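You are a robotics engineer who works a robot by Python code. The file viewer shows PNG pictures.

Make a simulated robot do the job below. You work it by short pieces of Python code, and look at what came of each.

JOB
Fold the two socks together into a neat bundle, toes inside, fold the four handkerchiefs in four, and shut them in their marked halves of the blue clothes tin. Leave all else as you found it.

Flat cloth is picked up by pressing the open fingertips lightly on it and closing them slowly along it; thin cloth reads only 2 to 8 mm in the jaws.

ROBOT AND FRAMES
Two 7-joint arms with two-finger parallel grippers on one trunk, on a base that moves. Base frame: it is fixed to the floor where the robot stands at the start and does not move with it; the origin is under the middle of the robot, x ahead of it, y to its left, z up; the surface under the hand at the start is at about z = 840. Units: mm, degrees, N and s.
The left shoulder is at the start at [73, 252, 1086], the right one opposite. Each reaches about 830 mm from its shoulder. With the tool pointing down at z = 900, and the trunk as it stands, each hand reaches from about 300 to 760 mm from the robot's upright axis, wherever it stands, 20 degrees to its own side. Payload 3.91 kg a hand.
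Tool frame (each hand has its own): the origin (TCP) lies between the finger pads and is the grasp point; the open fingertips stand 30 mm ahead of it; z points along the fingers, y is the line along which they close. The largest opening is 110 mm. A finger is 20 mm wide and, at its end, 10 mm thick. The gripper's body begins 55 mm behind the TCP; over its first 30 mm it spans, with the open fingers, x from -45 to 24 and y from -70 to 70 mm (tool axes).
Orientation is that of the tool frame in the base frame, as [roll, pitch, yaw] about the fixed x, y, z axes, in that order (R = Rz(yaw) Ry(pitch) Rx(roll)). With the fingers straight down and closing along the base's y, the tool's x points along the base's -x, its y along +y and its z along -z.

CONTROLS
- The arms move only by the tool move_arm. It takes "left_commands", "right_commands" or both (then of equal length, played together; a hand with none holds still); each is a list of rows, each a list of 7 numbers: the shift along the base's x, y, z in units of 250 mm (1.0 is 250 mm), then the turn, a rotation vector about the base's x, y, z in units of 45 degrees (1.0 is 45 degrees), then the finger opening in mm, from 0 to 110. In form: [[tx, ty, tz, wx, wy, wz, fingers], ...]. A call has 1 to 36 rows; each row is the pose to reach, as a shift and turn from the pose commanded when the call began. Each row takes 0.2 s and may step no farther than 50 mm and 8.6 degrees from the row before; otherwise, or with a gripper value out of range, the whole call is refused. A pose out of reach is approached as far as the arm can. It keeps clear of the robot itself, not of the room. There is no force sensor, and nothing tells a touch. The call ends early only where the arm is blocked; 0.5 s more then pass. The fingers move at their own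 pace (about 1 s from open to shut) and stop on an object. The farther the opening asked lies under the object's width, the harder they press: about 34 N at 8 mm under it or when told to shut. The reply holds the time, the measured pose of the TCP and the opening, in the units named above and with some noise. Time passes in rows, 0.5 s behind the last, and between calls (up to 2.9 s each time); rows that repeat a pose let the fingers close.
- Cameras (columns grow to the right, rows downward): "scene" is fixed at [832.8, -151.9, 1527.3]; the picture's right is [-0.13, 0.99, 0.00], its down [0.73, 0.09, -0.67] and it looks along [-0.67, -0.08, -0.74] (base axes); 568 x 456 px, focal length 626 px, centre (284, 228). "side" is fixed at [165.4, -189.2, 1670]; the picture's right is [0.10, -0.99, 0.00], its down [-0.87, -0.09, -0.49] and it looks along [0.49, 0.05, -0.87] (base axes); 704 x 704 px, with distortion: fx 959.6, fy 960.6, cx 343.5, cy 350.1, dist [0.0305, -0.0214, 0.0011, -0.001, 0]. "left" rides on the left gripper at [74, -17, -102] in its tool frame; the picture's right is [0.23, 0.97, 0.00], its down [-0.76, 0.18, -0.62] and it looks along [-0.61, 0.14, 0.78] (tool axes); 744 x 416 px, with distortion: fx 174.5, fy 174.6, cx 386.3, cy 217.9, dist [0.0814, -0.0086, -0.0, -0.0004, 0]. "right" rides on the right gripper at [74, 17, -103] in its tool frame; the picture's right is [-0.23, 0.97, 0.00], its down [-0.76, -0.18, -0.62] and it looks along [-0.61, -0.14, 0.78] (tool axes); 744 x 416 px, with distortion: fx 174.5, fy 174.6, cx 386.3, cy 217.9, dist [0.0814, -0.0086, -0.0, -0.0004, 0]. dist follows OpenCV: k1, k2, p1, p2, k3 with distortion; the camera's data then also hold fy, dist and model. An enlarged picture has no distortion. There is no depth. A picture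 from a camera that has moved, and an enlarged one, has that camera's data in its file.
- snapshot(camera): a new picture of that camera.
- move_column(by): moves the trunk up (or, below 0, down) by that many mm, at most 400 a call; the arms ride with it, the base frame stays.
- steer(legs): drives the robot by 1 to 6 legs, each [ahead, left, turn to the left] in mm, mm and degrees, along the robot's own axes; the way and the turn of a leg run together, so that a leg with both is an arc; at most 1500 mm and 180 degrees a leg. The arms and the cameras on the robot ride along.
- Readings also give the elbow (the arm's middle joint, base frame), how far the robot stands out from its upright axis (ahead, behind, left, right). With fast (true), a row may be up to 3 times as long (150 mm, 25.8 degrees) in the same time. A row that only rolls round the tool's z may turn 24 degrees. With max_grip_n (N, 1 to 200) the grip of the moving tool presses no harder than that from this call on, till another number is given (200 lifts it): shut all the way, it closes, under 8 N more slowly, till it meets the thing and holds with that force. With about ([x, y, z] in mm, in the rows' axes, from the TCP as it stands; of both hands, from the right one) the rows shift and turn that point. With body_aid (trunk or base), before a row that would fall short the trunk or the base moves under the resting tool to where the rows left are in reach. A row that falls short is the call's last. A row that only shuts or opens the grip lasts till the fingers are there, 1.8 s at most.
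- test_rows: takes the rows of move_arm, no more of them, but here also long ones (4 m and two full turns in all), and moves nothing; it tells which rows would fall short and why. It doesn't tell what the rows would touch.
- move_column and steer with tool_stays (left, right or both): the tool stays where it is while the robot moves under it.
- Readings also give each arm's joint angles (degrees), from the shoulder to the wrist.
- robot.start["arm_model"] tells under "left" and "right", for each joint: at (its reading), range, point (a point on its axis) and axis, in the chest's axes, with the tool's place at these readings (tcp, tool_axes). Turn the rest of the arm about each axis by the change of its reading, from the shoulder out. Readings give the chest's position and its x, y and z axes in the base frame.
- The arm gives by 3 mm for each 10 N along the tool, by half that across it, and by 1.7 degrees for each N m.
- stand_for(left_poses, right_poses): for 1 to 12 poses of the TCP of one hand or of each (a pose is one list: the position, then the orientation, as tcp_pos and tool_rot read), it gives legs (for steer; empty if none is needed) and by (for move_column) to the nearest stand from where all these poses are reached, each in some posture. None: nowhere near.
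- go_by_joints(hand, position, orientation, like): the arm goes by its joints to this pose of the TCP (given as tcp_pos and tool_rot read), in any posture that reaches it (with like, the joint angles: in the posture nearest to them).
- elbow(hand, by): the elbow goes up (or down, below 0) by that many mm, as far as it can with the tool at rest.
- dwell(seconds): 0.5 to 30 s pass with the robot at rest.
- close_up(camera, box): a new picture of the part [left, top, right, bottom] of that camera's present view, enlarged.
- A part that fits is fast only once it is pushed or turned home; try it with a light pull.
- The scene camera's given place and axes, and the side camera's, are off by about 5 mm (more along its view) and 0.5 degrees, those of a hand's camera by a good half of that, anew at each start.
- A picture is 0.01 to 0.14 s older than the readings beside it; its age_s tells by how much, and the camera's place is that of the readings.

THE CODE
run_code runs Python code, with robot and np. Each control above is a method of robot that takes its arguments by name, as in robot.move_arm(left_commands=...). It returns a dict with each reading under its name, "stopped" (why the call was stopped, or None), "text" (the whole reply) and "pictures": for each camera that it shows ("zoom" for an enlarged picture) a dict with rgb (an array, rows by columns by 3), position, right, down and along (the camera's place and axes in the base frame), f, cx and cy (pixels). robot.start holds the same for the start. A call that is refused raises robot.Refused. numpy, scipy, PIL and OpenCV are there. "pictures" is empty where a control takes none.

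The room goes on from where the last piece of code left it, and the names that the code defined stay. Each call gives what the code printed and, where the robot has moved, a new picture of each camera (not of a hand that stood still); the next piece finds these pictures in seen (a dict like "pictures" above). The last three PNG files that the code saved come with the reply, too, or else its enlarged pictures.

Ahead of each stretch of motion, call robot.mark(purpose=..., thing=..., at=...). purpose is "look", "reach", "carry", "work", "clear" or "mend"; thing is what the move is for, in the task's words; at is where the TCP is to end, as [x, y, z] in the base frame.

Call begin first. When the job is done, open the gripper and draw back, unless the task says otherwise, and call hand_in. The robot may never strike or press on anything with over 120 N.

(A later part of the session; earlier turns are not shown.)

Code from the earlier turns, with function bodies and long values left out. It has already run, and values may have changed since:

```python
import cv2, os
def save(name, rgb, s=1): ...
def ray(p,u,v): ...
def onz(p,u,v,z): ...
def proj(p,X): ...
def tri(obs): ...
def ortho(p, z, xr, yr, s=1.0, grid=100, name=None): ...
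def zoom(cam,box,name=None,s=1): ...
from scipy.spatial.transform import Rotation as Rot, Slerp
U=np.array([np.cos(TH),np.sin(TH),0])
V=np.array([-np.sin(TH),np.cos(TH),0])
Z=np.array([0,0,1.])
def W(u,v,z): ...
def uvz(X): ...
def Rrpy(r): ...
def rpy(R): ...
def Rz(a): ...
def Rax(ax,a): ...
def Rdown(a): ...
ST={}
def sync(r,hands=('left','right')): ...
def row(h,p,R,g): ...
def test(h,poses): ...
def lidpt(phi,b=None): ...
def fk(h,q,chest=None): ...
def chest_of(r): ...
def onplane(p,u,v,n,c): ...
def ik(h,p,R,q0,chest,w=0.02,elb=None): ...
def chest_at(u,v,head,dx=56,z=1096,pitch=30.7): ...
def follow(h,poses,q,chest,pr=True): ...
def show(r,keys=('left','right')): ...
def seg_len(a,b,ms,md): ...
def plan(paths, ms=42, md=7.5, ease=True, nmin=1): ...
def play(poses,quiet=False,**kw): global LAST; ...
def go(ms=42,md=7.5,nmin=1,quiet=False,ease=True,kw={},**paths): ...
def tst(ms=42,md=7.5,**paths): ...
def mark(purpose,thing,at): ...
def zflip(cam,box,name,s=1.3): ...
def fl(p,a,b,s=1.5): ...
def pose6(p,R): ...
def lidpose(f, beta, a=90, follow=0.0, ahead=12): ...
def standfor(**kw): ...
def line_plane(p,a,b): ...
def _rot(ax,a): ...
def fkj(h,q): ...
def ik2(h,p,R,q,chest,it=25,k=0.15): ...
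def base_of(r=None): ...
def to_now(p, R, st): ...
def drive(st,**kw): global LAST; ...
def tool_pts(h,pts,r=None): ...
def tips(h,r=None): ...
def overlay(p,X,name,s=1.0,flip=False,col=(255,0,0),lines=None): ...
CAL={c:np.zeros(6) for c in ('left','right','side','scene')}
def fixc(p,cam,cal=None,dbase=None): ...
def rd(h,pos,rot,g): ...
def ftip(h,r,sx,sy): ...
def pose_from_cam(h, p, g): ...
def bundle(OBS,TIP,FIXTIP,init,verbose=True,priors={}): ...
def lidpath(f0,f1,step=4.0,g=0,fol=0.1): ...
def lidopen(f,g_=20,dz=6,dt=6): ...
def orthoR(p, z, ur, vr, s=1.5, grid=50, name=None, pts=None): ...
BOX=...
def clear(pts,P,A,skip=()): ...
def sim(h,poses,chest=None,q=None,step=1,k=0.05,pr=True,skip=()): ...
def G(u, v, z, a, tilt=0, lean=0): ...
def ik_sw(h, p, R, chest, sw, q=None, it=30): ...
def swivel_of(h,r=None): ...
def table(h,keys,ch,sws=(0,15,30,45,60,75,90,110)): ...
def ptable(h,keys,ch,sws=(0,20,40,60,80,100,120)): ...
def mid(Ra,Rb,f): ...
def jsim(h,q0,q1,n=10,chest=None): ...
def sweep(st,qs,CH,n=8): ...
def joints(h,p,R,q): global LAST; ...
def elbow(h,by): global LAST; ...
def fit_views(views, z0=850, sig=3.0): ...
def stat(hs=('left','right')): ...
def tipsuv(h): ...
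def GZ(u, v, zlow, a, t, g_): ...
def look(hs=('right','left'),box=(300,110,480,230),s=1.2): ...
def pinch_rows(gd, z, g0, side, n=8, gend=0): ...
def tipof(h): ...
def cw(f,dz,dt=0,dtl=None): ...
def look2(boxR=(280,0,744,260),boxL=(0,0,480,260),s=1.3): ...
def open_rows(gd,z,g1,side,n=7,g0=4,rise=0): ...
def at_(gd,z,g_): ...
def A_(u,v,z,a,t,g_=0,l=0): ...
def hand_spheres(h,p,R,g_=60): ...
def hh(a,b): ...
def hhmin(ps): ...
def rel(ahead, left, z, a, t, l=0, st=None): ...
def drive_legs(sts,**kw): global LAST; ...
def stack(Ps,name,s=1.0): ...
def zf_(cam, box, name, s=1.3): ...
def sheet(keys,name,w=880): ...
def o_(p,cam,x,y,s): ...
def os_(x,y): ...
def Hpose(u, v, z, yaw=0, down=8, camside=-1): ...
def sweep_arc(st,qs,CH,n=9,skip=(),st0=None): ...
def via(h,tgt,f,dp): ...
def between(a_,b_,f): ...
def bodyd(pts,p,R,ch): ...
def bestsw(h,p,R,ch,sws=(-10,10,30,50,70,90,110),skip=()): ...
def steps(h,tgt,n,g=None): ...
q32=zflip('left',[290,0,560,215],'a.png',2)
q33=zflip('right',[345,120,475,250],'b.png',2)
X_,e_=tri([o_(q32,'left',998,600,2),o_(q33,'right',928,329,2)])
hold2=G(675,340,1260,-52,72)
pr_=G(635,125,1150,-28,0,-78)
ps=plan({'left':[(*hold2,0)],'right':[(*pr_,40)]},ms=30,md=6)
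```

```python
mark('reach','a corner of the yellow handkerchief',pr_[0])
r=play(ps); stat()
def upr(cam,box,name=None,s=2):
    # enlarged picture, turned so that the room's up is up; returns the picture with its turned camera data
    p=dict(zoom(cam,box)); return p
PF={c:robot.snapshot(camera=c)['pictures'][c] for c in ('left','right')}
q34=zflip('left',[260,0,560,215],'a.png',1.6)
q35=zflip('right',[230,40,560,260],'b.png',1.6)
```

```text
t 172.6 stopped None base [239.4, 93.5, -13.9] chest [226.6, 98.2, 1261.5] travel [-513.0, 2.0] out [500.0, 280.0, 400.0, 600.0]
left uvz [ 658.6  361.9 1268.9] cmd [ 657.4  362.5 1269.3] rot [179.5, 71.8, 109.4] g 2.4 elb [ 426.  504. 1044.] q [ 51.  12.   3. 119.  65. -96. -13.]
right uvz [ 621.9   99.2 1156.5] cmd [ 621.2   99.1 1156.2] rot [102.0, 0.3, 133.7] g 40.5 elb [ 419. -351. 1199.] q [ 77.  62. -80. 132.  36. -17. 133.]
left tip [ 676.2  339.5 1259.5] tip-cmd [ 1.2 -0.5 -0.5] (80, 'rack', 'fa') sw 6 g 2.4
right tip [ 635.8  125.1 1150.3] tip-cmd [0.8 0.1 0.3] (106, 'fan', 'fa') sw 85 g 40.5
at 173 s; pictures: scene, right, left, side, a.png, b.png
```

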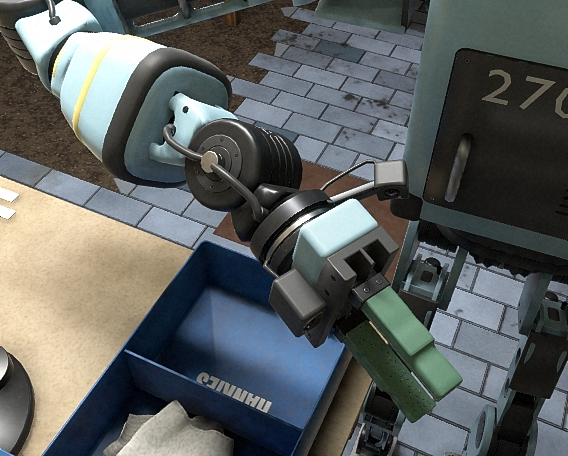

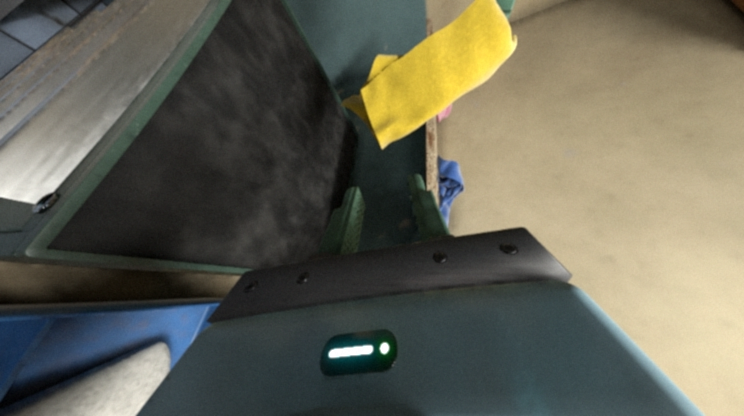

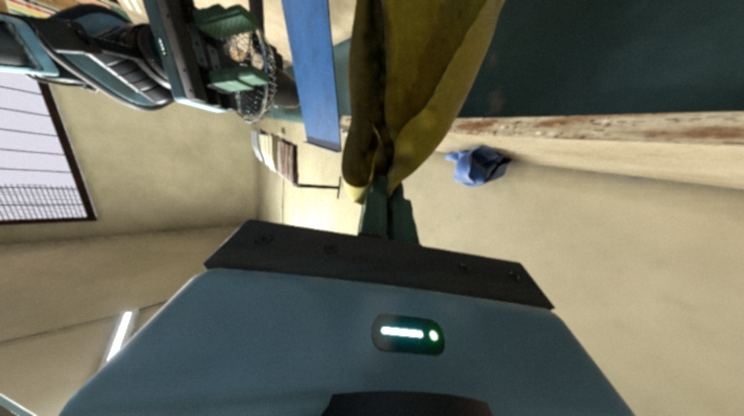

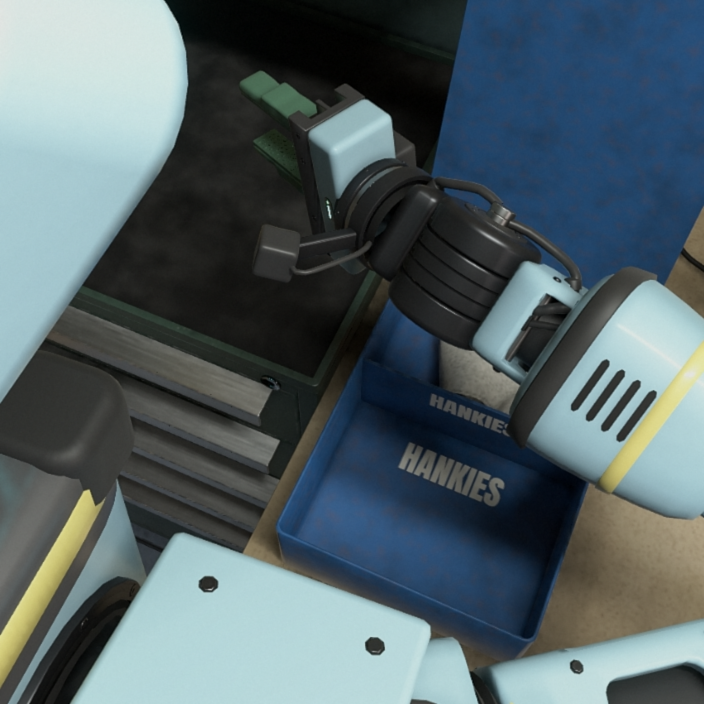

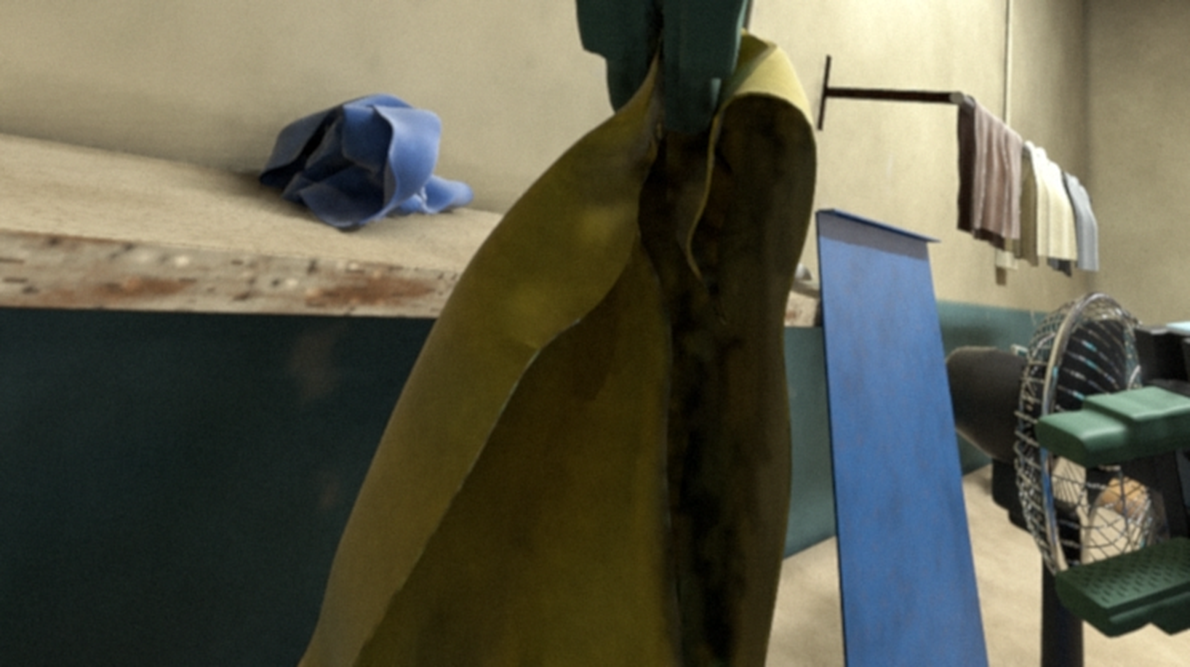

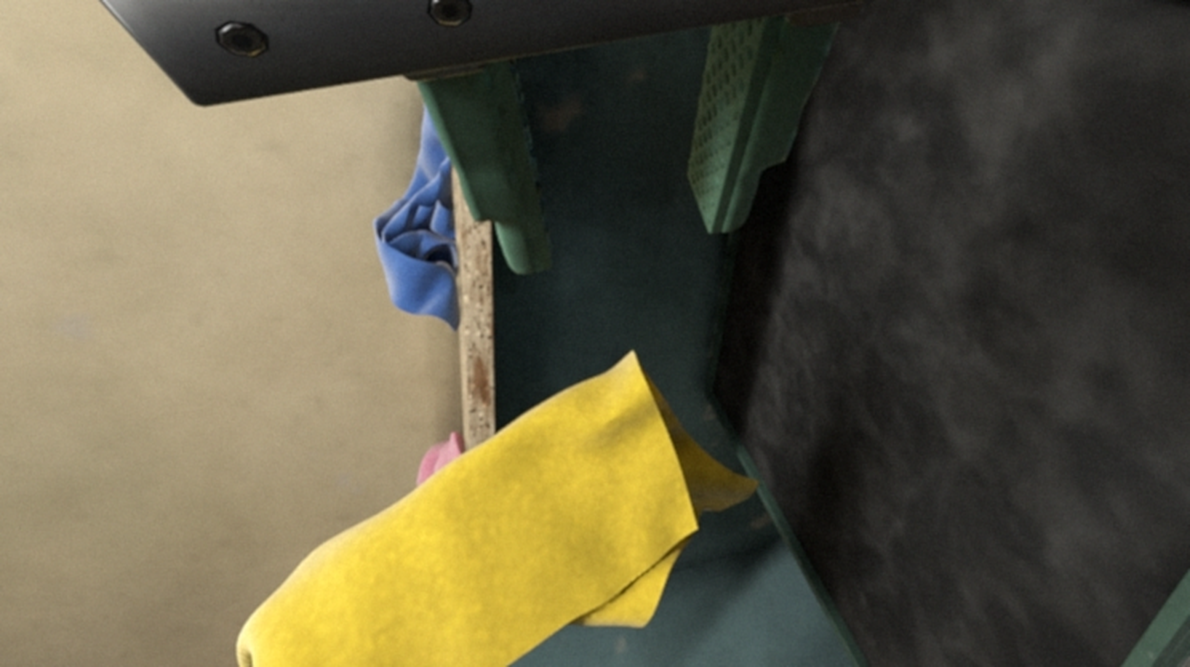

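```python
def view(cam,tgt,fov=50,size=900,name=None,up=None,gain=1.0,base=None):
    # upright virtual pinhole view toward the room point tgt, made from an enlarged picture
    b0=robot.snapshot(camera=cam)['pictures'][cam] if base is None else base
    b_=fixc(b0,cam) if cam in CAL else b0
    o=np.array(b_['position'],float); al=W(*tgt)-o; al/=np.linalg.norm(al)
    upv=Z if up is None else W(*up)
    if up is None and abs(al[2])>0.8: upv=U
    rt=np.cross(al,upv); rt/=np.linalg.norm(rt); dn=np.cross(al,rt)
    f=size/2/np.tan(np.radians(fov/2)); c=(size-1)/2
    xs,ys=np.meshgrid(np.arange(size),np.arange(size)); D=al+((xs.ravel()-c)/f)[:,None]*rt+((ys.ravel()-c)/f)[:,None]*dn
    def mapto(p):
        uv=proj(p,o+D*300); zz=D@np.array(p['along']); rr=np.hypot(D@np.array(p['right']),D@np.array(p['down']))/np.maximum(zz,1e-6)
        uv[(zz<=0)|(rr>2.6)]=-1000; return uv
    def warp(p,uv): return cv2.remap(np.ascontiguousarray(p['rgb']),uv[:,0].reshape(size,size).astype(np.float32),uv[:,1].reshape(size,size).astype(np.float32),cv2.INTER_CUBIC)
    uv=mapto(b_); H_,W_=b_['rgb'].shape[:2]; ok=(uv[:,0]>=0)&(uv[:,0]<W_)&(uv[:,1]>=0)&(uv[:,1]<H_)
    im=warp(b_,uv)
    if base is None and ok.any():
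        lo=uv[ok].min(0); hi=uv[ok].max(0)
        try:
            z_=zoom(cam,[max(lo[0],0),max(lo[1],0),min(hi[0]+1,W_),min(hi[1]+1,H_)]); z_=fixz(z_,b0,b_)
            uz=mapto(z_); h2,w2=z_['rgb'].shape[:2]; m_=((uz[:,0]>1)&(uz[:,0]<w2-2)&(uz[:,1]>1)&(uz[:,1]<h2-2)).reshape(size,size)
            im[m_]=warp(z_,uz)[m_]
        except Exception as e: print('zoom failed',e)
    if gain!=1: im=(255*(im/255.)**(1/gain)).astype(np.uint8)
    out=dict(rgb=im,position=o,right=rt,down=dn,along=al,f=f,cx=c,cy=c)
    if name: save(name,im)
    return out
def fixz(z_,b0,b_):
    A0=Rot.from_matrix(np.array([b0['right'],b0['down'],b0['along']]).T); A1=Rot.from_matrix(np.array([b_['right'],b_['down'],b_['along']]).T)
    Az=(A1*A0.inv()*Rot.from_matrix(np.array([z_['right'],z_['down'],z_['along']]).T)).as_matrix()
    q=dict(z_); q['right'],q['down'],q['along']=Az.T; q['position']=np.array(b_['position']); return q
def pair(a_,b_,name): save(name,np.hstack([a_['rgb'],b_['rgb']]))
def T2(*obs):
    X_,e_=tri(obs); return uvz(X_).round(1),e_
vr=view('right',(670,290,1150),55); vl=view('left',(680,300,1170),60,gain=1.6); pair(vr,vl,'a.png')
print(CAL)
```

```text
{'left': array([-1.6,  2.6, -2. , -0.4,  0.2,  0.5]), 'right': array([ 1.7, -0.2, -0.7,  0.1,  0.2, -0.1]), 'side': array([-0.5, -0.4,  1.4, -0.5,  0.1,  0. ]), 'scene': array([ 0.6,  2. ,  1. , -0.3,  0.1, -0.1])}
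at 174 s; pictures: a.png
```

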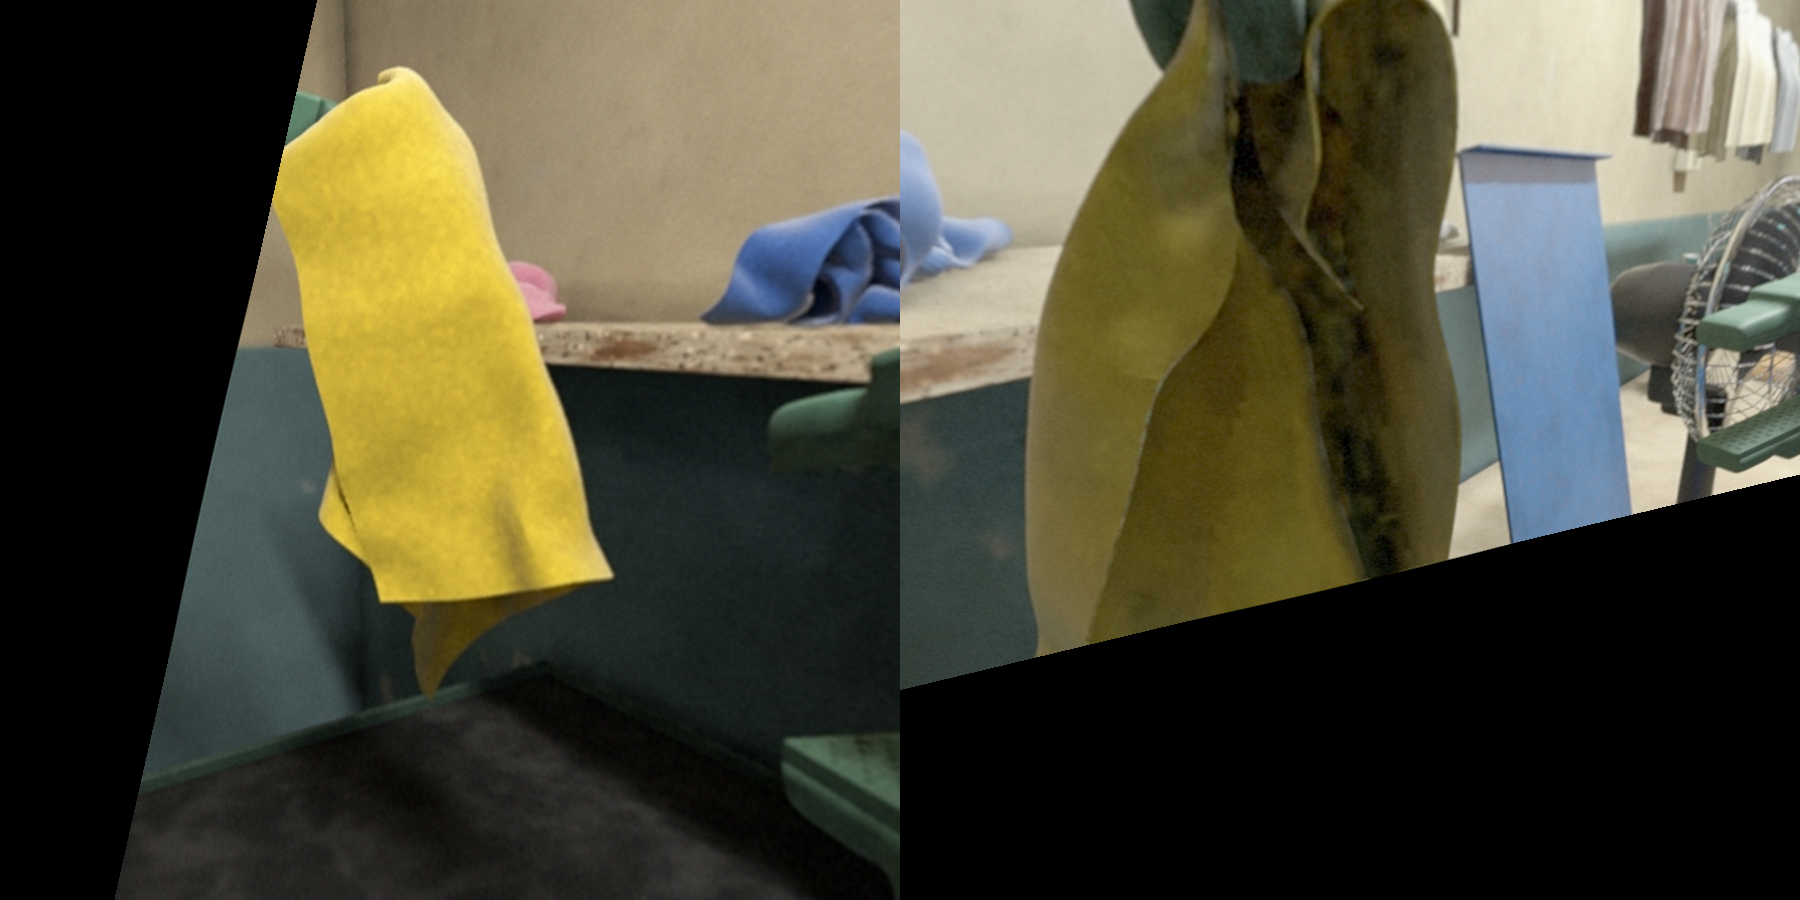

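```python
def along(p,x,y,ds):
    o,d=ray(p,x,y); return [uvz(o+d*t).round(0) for t in ds]
print(along(vr,381,602,(260,280,300,320))); print(along(vr,613,577,(260,280,300,320))); print(along(vr,430,700,(330,360,390)))
print(T2((vr,392,70),(vl,1385-900,0)), T2((vr,275,200),(vl,1455-900,110)))
print(along(vr,275,200,(260,280,300,320)))
```

```text
[array([ 629.,  265., 1111.]), array([ 638.,  281., 1105.]), array([ 647.,  298., 1098.]), array([ 656.,  315., 1092.])]
[array([ 685.,  226., 1119.]), array([ 699.,  240., 1113.]), array([ 712.,  253., 1108.]), array([ 725.,  267., 1102.])]
[array([ 670.,  302., 1055.]), array([ 684.,  325., 1043.]), array([ 699.,  348., 1030.])]
(array([ 662.2,  309.7, 1270.1]), [4.7, 4.7]) (array([ 630.6,  342. , 1238.5]), [4.0, 4.0])
[array([ 609.,  288., 1227.]), array([ 617.,  306., 1230.]), array([ 624.,  324., 1232.]), array([ 632.,  343., 1235.])]
at 174 s; pictures: none, as the robot has not moved
```

```python
hold3=G(705,340,1255,12,66)
pr_=G(655,268,1098,28,86,0)
wr=[(*G(590,170,1120,5,45,-40),44),(*pr_,44)]
Rm=between(ST['right'][1],pr_[1],.5); wr=[(W(590,160,1115),Rm,44),(*pr_,44)]
ps=plan({'left':steps('left',hold3,2),'right':wr},ms=30,md=7); print(len(ps['left']))
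sim('left',ps['left'],step=4); sim('right',ps['right'],step=3)
print([hh(a_[:2],b_[:2]) for a_,b_ in zip(ps['left'],ps['right'])])
```

```text
14
[ 658.  361. 1269.] e 0.0 mg 20 body 224 (84, 'rack', 'fa') q [ 51.  12.   2. 120.  62. -95. -11.] elb [ 425.  504. 1043.]
[ 665.  353. 1269.] e 0.0 mg 16 body 217 (97, 'rack', 'ua') q [ 51.  11.  -6. 128.  39. -96.   5.] elb [ 427.  493. 1041.]
[ 671.  344. 1268.] e 0.0 mg 12 body 187 (114, 'rack', 'ua') q [  54.    8.  -18.  130.   14. -103.   19.] elb [ 441.  476. 1053.]
[ 677.  335. 1267.] e 0.0 mg 2 body 188 (147, 'rack', 'ua') q [  59.    3.  -29.  125.   -9. -113.   28.] elb [ 460.  443. 1071.]
[ 678.  334. 1267.] e 0.0 mg 2 body 188 (165, 'cab', 'ua') q [  58.    0.  -28.  124.  -14. -113.   25.] elb [ 459.  424. 1067.]
left worst (84, 'rack', 'fa', 0) margin 2 err 0.0 body 184
[ 619.  104. 1153.] e 0.0 mg 11 body 190 (111, 'fan', 'fa') q [ 75.  61. -78. 133.  32. -20. 132.] elb [ 421. -347. 1193.]
[ 604.  132. 1134.] e 0.0 mg 6 body 174 (126, 'fan', 'fa') q [ 71.  53. -78. 138.  14. -40. 127.] elb [ 446. -317. 1166.]
[ 590.  161. 1115.] e 0.0 mg 5 body 141 (115, 'fan', 'ua') q [ 70.  43. -85. 139.  -1. -59. 117.] elb [ 475. -272. 1142.]
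[ 608.  204. 1108.] e 0.0 mg 12 body 148 (83, 'fan', 'ua') q [ 73.  30. -91. 132. -11. -72. 105.] elb [ 510. -206. 1136.]
[ 626.  247. 1101.] e 0.0 mg 23 body 160 (90, 'fan', 'ua') q [ 76.  19. -98. 121. -20. -79.  94.] elb [ 530. -143. 1140.]
[ 629.  254. 1100.] e 0.0 mg 25 body 162 (94, 'fan', 'ua') q [ 77.  17. -99. 119. -21. -80.  92.] elb [ 532. -134. 1141.]
right worst (81, 'fan', 'ua', 10) margin 5 err 0.0 body 141
[186, 176, 168, 163, 160, 160, 162, 153, 136, 114, 98, 89, 87, 81]
at 174 s; pictures: none, as the robot has not moved
```

```python
hold3=G(708,340,1255,10,73)
ps=plan({'left':steps('left',hold3,2),'right':wr},ms=30,md=7)
mark('reach','a corner of the yellow handkerchief',pr_[0])
r=play(ps,quiet=True); stat()
vr1=view('right',(720,310,1130),60); vl1=view('left',(720,320,1160),60,gain=1.4); pair(vr1,vl1,'a.png')
```

```text
left tip [ 709.   340.9 1254.9] tip-cmd [ 1.   0.9 -0.1] (154, 'cab', 'ua') sw 22 g 2.4
right tip [ 655.5  268.8 1098.6] tip-cmd [0.5 0.8 0.6] (94, 'fan', 'ua') sw 82 g 44.4
at 177 s; pictures: scene, right, left, side, a.png
```

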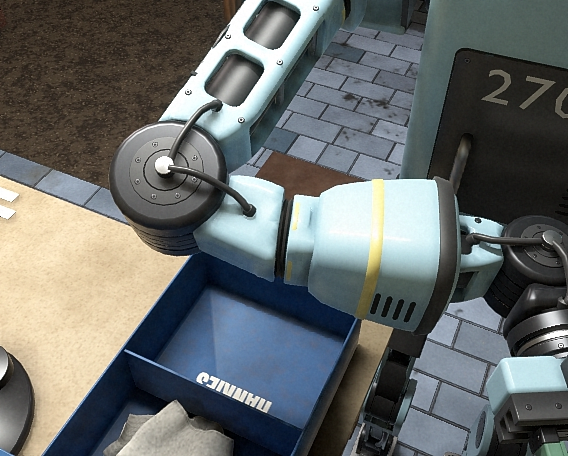

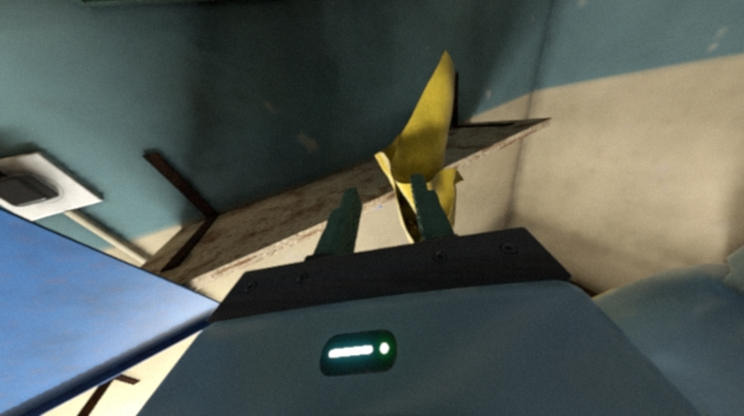

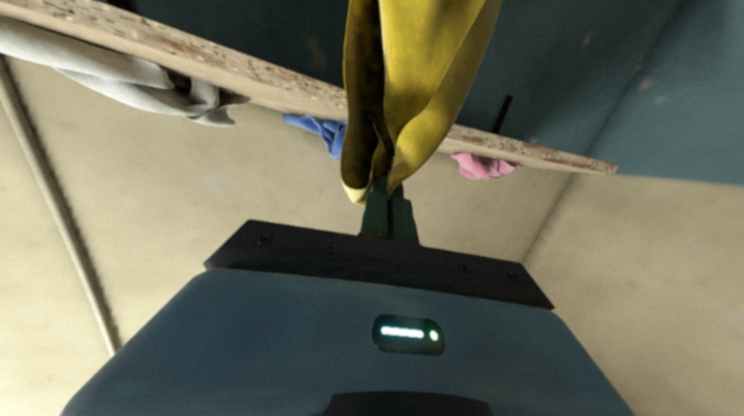

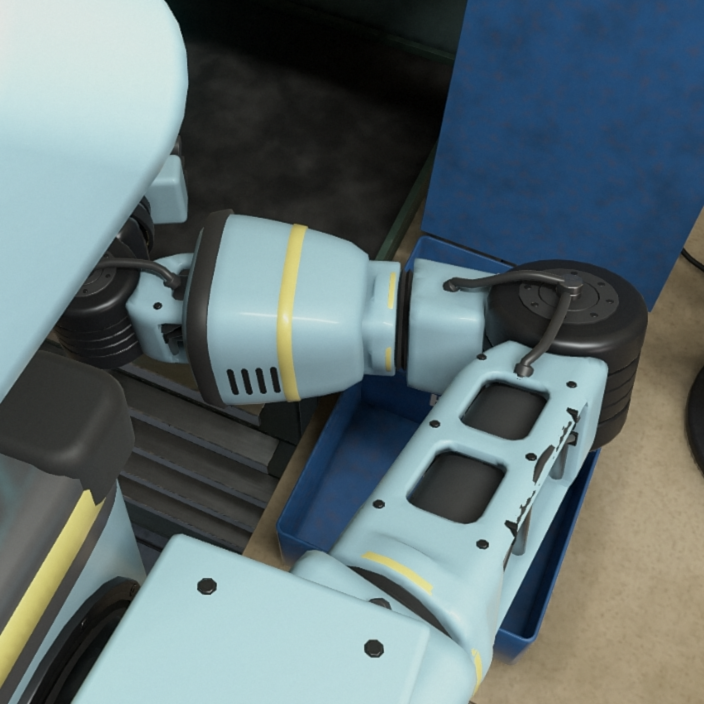

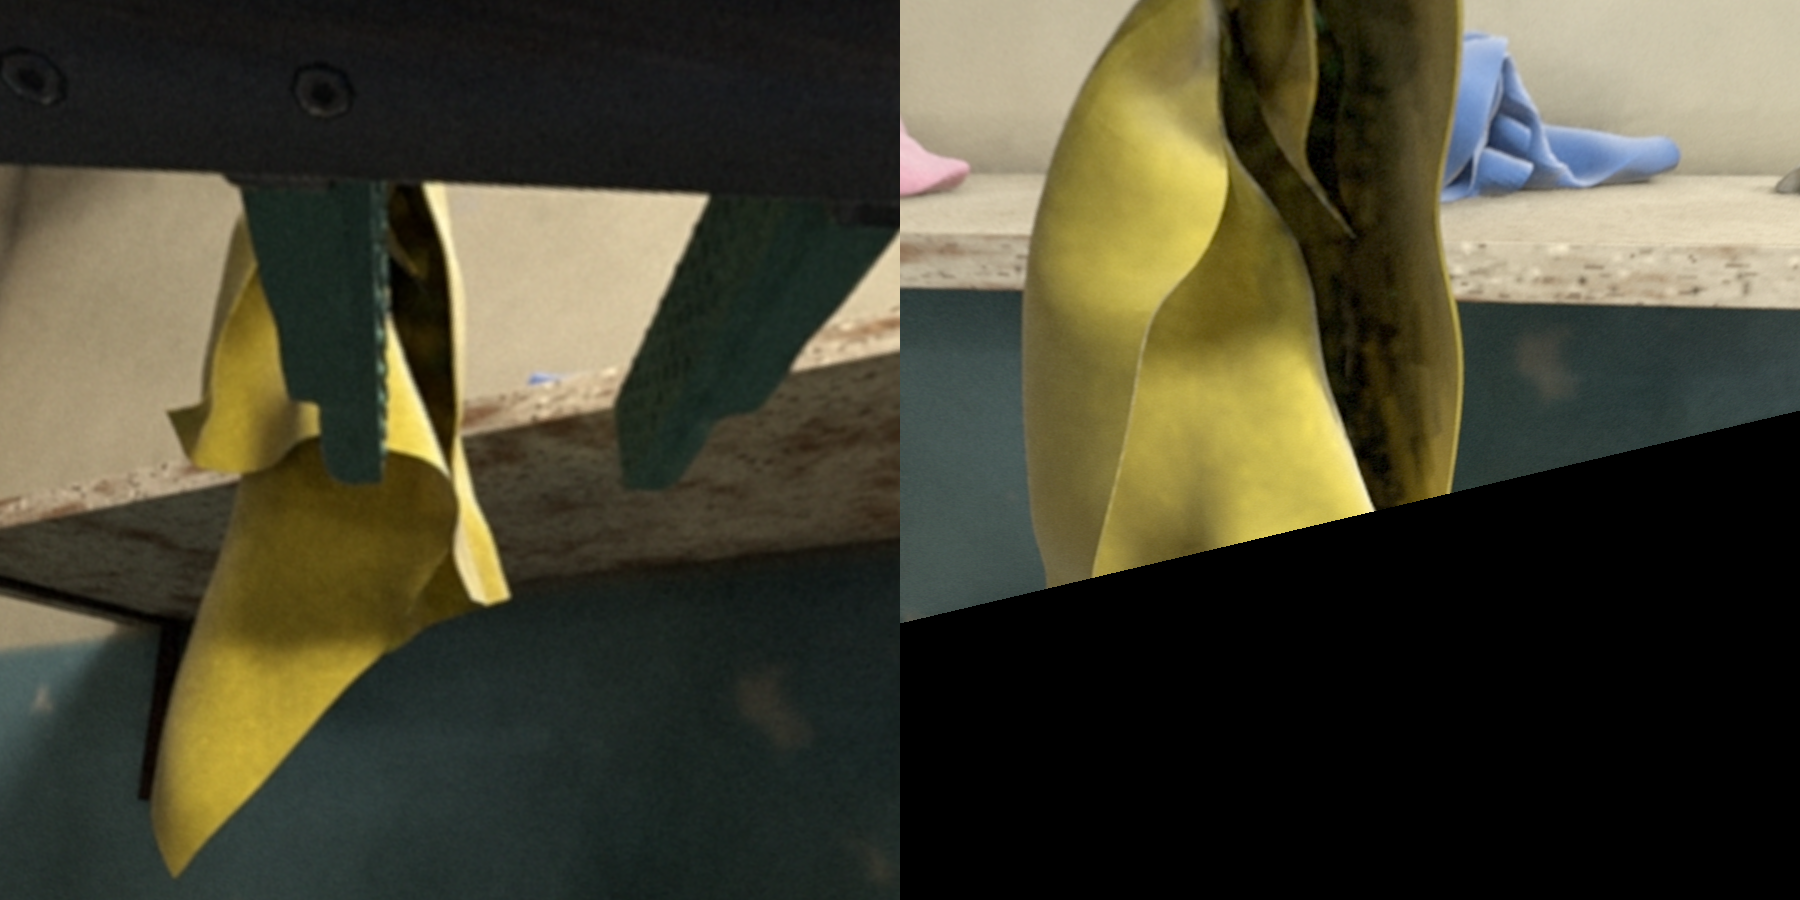

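```python
def carry(p,pose0,pose1):
    # camera p of the time of pose0, moved along with the hand to pose1
    Rr=pose1[1]*pose0[1].inv(); q=dict(p); q['position']=pose1[0]+Rr.apply(np.array(p['position'])-pose0[0])
    for k_ in ('right','down','along'): q[k_]=Rr.apply(p[k_])
    return q
vrc=carry(vr,hold2,hold3)
for a_ in ((510,598),(472,602)):
    print(a_,T2((vr1,*a_),(vrc,381,602)),T2((vr1,*a_),(vrc,613,577)))
print('low',T2((vr1,175,878),(vrc,430,700)))
vr2=view('right',(715,297,1100),22); save('a.png',vr2['rgb'])
```

```text
(510, 598) (array([ 734.2,  298.2, 1089.7]), [3.1, 3.1]) (array([ 807.2,  324. , 1105.9]), [1.0, 1.0])
(472, 602) (array([ 728.1,  307.3, 1087.1]), [2.0, 2.0]) (array([ 802.6,  337.6, 1103.1]), [0.6, 0.6])
low (array([ 706. ,  382.7, 1015.3]), [0.5, 0.5])
at 177 s; pictures: a.png
```

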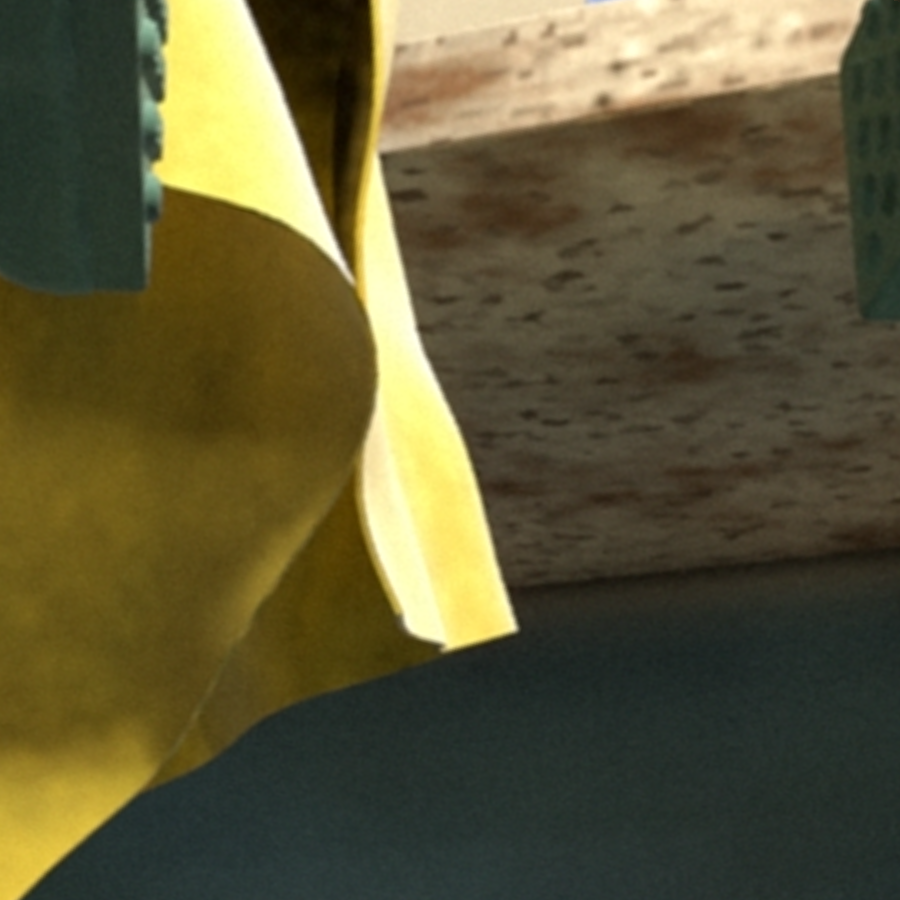

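```python
print(T2((vr2,402,618),(vrc,381,602)),T2((vr2,518,630),(vrc,613,577)),T2((vr1,440,470),(vrc,320,515)),T2((vr1,415,272),(vl1,1353-900,236)))
gp=G(746,314,1100,18,88)
wr2=[(*G(700,294,1080,22,88),34),(*G(738,311,1090,18,88),32),(*gp,32)]
ps=plan({'right':wr2},ms=22); sim('right',ps['right'],step=0); print([hh(ST['left'][:2],b_[:2]) for b_ in ps['right']])
mark('reach','a corner of the yellow handkerchief',gp[0])
r=play(ps,quiet=True); stat(['right'])
vr3=view('right',(740,312,1105),40); vl3=view('left',(730,320,1150),50,gain=1.4); pair(vr3,vl3,'a.png')
```

```text
(array([ 727.9,  307.3, 1088.4]), [0.7, 0.7]) (array([ 807.1,  324.1, 1106.2]), [0.7, 0.7]) (array([ 703. ,  305.3, 1117.1]), [1.0, 1.0]) (array([ 724.5,  322.5, 1203.7]), [2.8, 2.8])
right worst (98, 'fan', 'ua', 0) margin 27 err 0.0 body 170
[69, 70, 75, 73, 59, 45, 38]
right tip [ 747.2  314.6 1099.7] tip-cmd [ 1.2  0.6 -0.3] (134, 'wshelf', 'hand') sw 81 g 32.1
at 180 s; pictures: scene, right, side, a.png
```

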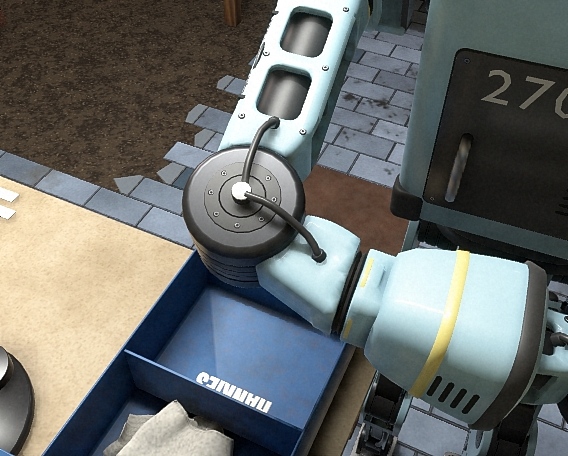

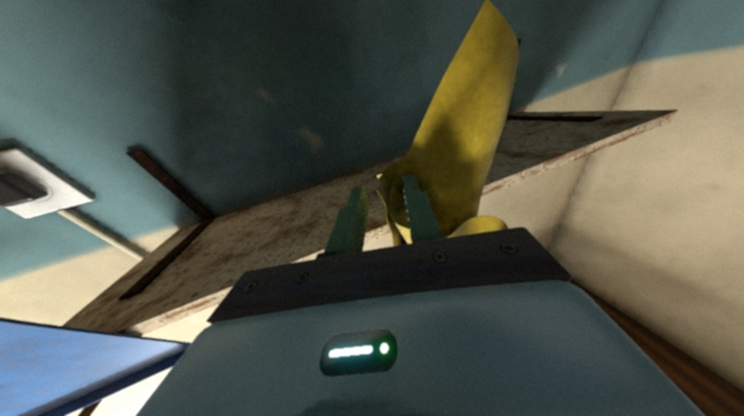

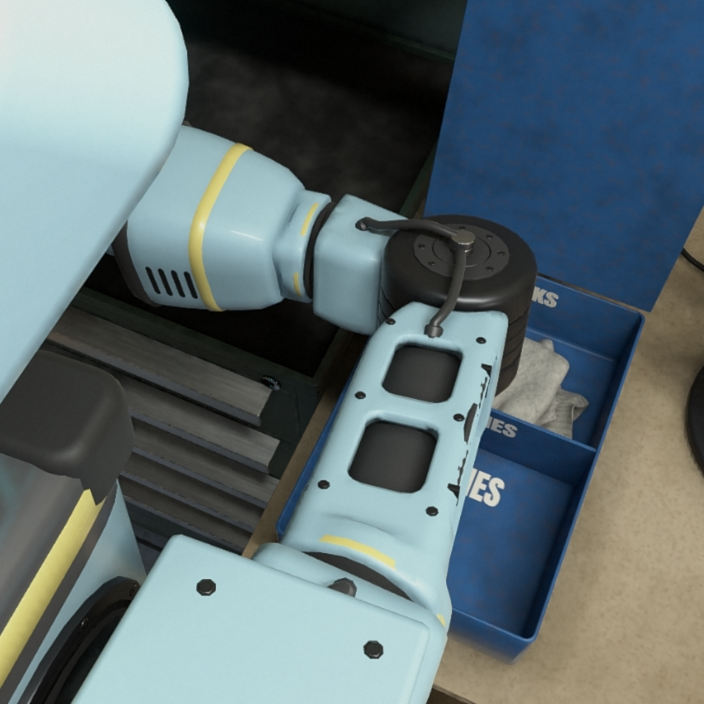

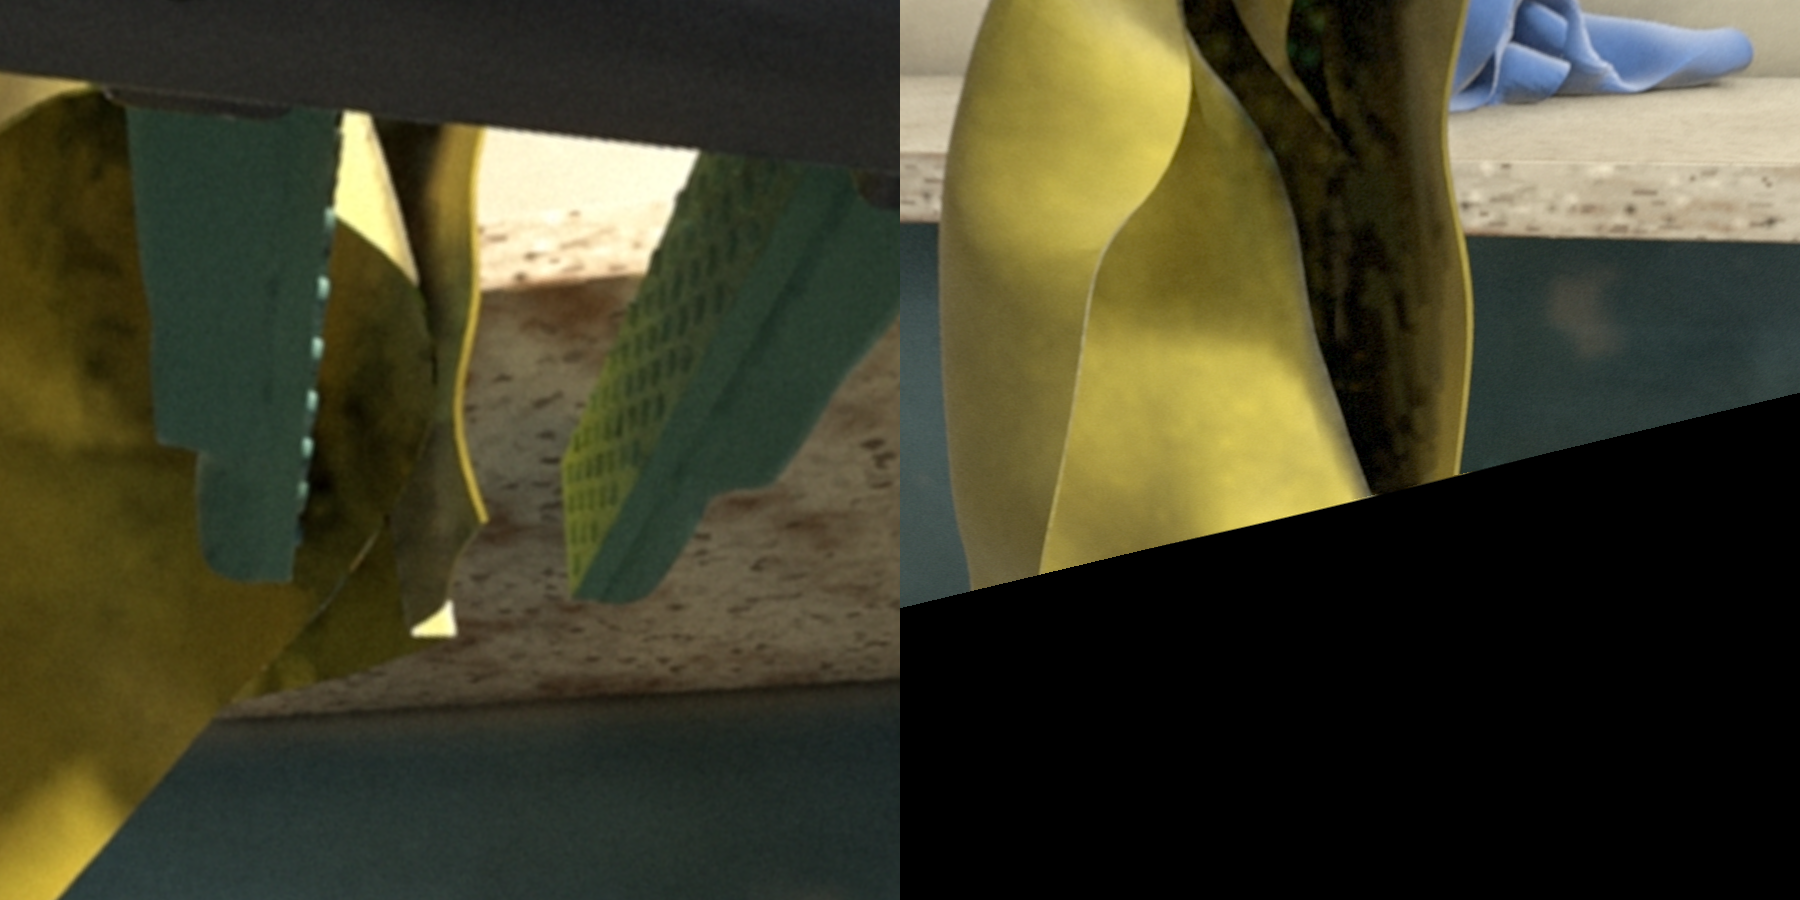

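```python
def intool(h,uv): return ST[h][1].inv().apply(W(*uv)-ST[h][0]).round(1)
c_,e_=T2((vr3,487,522),(vr2,402,618),(vrc,381,602)); print(c_,e_,intool('right',c_))
c2_,e_=T2((vr3,420,290),(vr1,440,470)); print(c2_,e_,intool('right',c2_))
tc=intool('right',c_)
if -2<tc[0]<16 and 2<tc[2]<18:
    r=play({'right':[(*gp,0)]},quiet=True); stat(['right'])
    vr4=view('right',(740,312,1105),40); save('a.png',vr4['rgb'])
```

```text
[ 728.   306.7 1088.6] [0.7, 0.9, 0.7] [12.1 -1.4 11. ]
[ 734.1  317.  1127.9] [3.0, 3.0] [-27.5   6.5  18.6]
right tip [ 747.1  314.3 1099.8] tip-cmd [ 1.1  0.3 -0.2] (134, 'wshelf', 'hand') sw 81 g 2.0
at 181 s; pictures: scene, right, side, a.png
```

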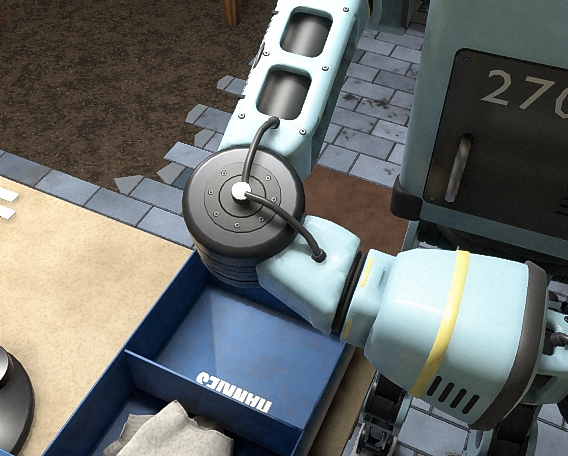

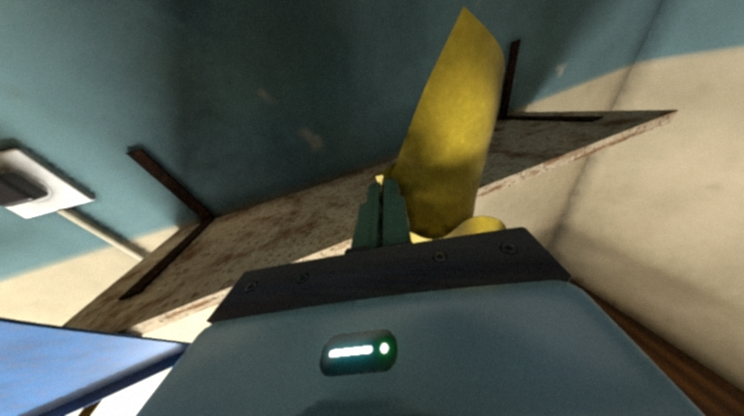

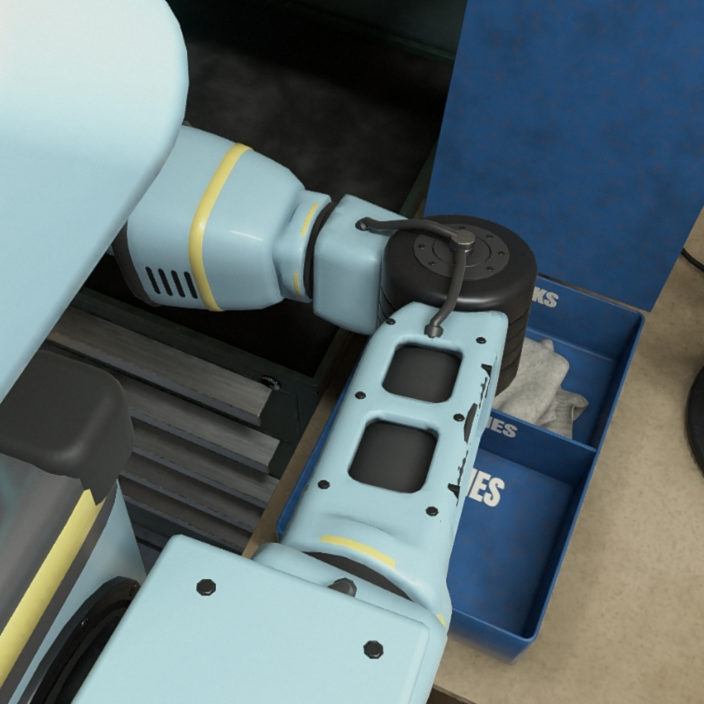

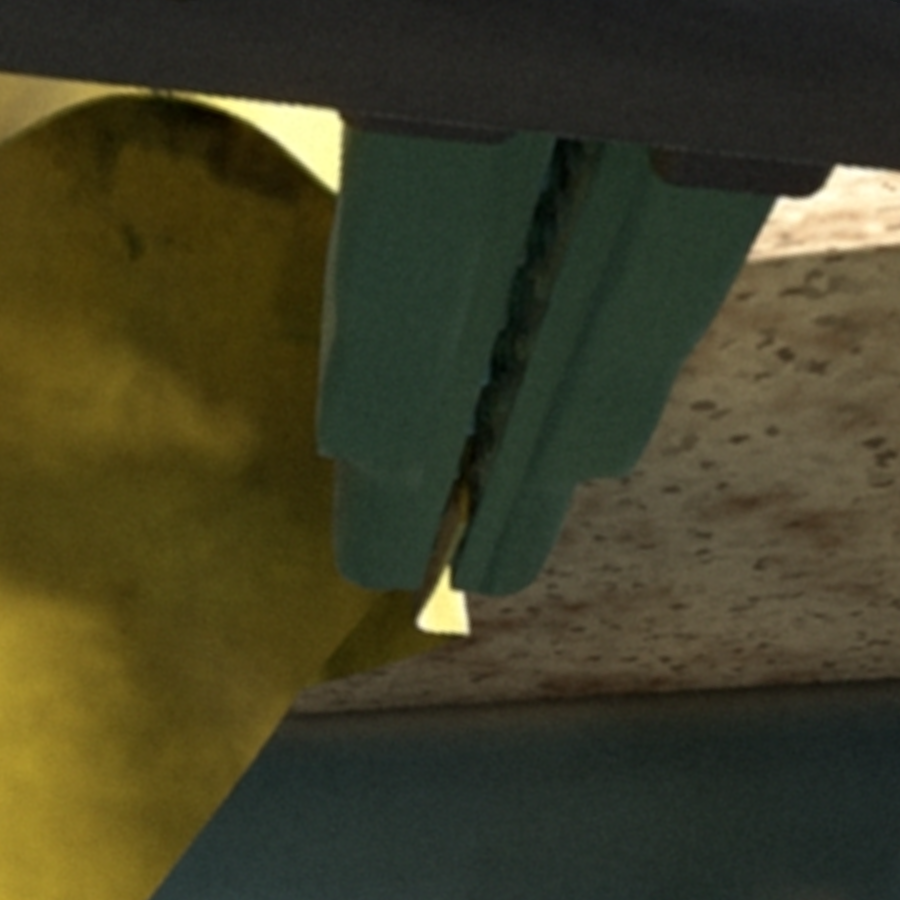

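```python
def tipp(x): return uvz(x[0]+x[1].as_matrix()[:,2]*30)
holdR=G(700,190,1215,70,35)
wr=[(*G(725,250,1110,32,72),0),(*G(705,205,1160,52,52),0),(*holdR,0)]
wl=[(*G(705,365,1250,-5,76),0),(*G(695,385,1225,-22,80),0),(*G(690,385,1195,-38,84),0)]
ps=plan({'left':wl,'right':wr},ms=30,md=7); print(len(ps['left']))
sim('left',ps['left'],step=4); sim('right',ps['right'],step=3)
print([hh(a_[:2],b_[:2]) for a_,b_ in zip(ps['left'],ps['right'])]); print([round(np.linalg.norm(tipp(a_)-tipp(b_))) for a_,b_ in zip(ps['left'],ps['right'])])
```

```text
12
[ 679.  341. 1263.] e 0.0 mg 13 body 178 (151, 'rack', 'ua') q [  52.    3.  -27.  128.  -13. -102.   23.] elb [ 437.  439. 1040.]
[ 673.  377. 1248.] e 0.0 mg 10 body 191 (95, 'rack', 'ua') q [ 43.  12. -13. 134.  14. -87.  14.] elb [ 393.  495. 1009.]
[ 667.  398. 1220.] e 0.0 mg 13 body 217 (49, 'rack', 'ua') q [ 33.  20.  -2. 131.  43. -70.  -1.] elb [341. 541. 990.]
[ 666.  403. 1198.] e 0.0 mg 19 body 230 (30, 'rack', 'ua') q [ 29.  23.   1. 125.  62. -62. -15.] elb [317. 560. 987.]
left worst (30, 'rack', 'ua', 11) margin 10 err 0.0 body 178
[ 715.  293. 1104.] e 0.0 mg 31 body 229 (127, 'fan', 'ua') q [ 79.   8. -95.  98. -15. -75.  93.] elb [ 540.  -80. 1153.]
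[ 700.  230. 1125.] e 0.0 mg 30 body 227 (63, 'fan', 'ua') q [ 88.  25. -92. 114.  11. -61.  81.] elb [ 541. -177. 1207.]
[ 692.  195. 1167.] e 0.0 mg 30 body 238 (76, 'fan', 'ua') q [105.  34. -97. 114.  51. -45.  56.] elb [ 526. -223. 1296.]
[ 693.  179. 1215.] e 0.0 mg 42 body 249 (85, 'lid7', 'hand') q [116.  33. -97. 102.  97. -49.  13.] elb [ 516. -218. 1351.]
[ 694.  174. 1240.] e 0.0 mg 50 body 255 (91, 'lid7', 'hand') q [118.  30. -94.  94. 109. -60.  -2.] elb [ 519. -203. 1362.]
right worst (58, 'fan', 'ua', 4) margin 29 err 0.0 body 225
[41, 63, 83, 106, 107, 111, 115, 121, 122, 128, 138, 144]
[162, 166, 175, 181, 179, 181, 186, 191, 188, 189, 193, 196]
at 181 s; pictures: none, as the robot has not moved
```

```python
BOX.pop('rack',None)
BOX['rpost']=([450,650,0],[497,700,1800]); BOX['rb2']=([-560,650,600],[495,1060,760]); BOX['rb3']=([-560,650,1100],[495,1060,1190]); BOX['rb4']=([-560,650,1600],[495,1060,1700])
mark('work','the yellow handkerchief: opening it out',holdR[0])
r=play(ps,quiet=True); stat()
lk=G(600,420,1060,-42,82)
ps=plan({'left':[(*G(690,385,1195,-38,84),40),(*G(645,425,1185,-40,84),44),(*lk,44)]},ms=30); sim('left',ps['left'],step=0)
mark('reach','the next corner of the yellow handkerchief',lk[0])
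r=play({'left':[(*ST['left'][:2],40)]+ps['left']},quiet=True); stat()
```

```text
left tip [ 690.   380.8 1198.1] tip-cmd [ 0.  -4.2  3.1] (43, 'rb3', 'fa') sw 20 g 2.4
right tip [ 698.3  195.  1214.9] tip-cmd [-1.7  5.  -0.1] (95, 'lid7', 'hand') sw 98 g 2.0
left worst (8, 'rb3', 'fa', 2) margin 15 err 0.0 body 219
left tip [ 601.2  420.1 1060. ] tip-cmd [ 1.2  0.1 -0. ] (27, 'rpost', 'fa') sw 28 g 44.4
right tip [ 701.2  190.1 1215.5] tip-cmd [1.2 0.1 0.5] (91, 'lid7', 'hand') sw 98 g 2.0
at 187 s; pictures: scene, right, left, side
```

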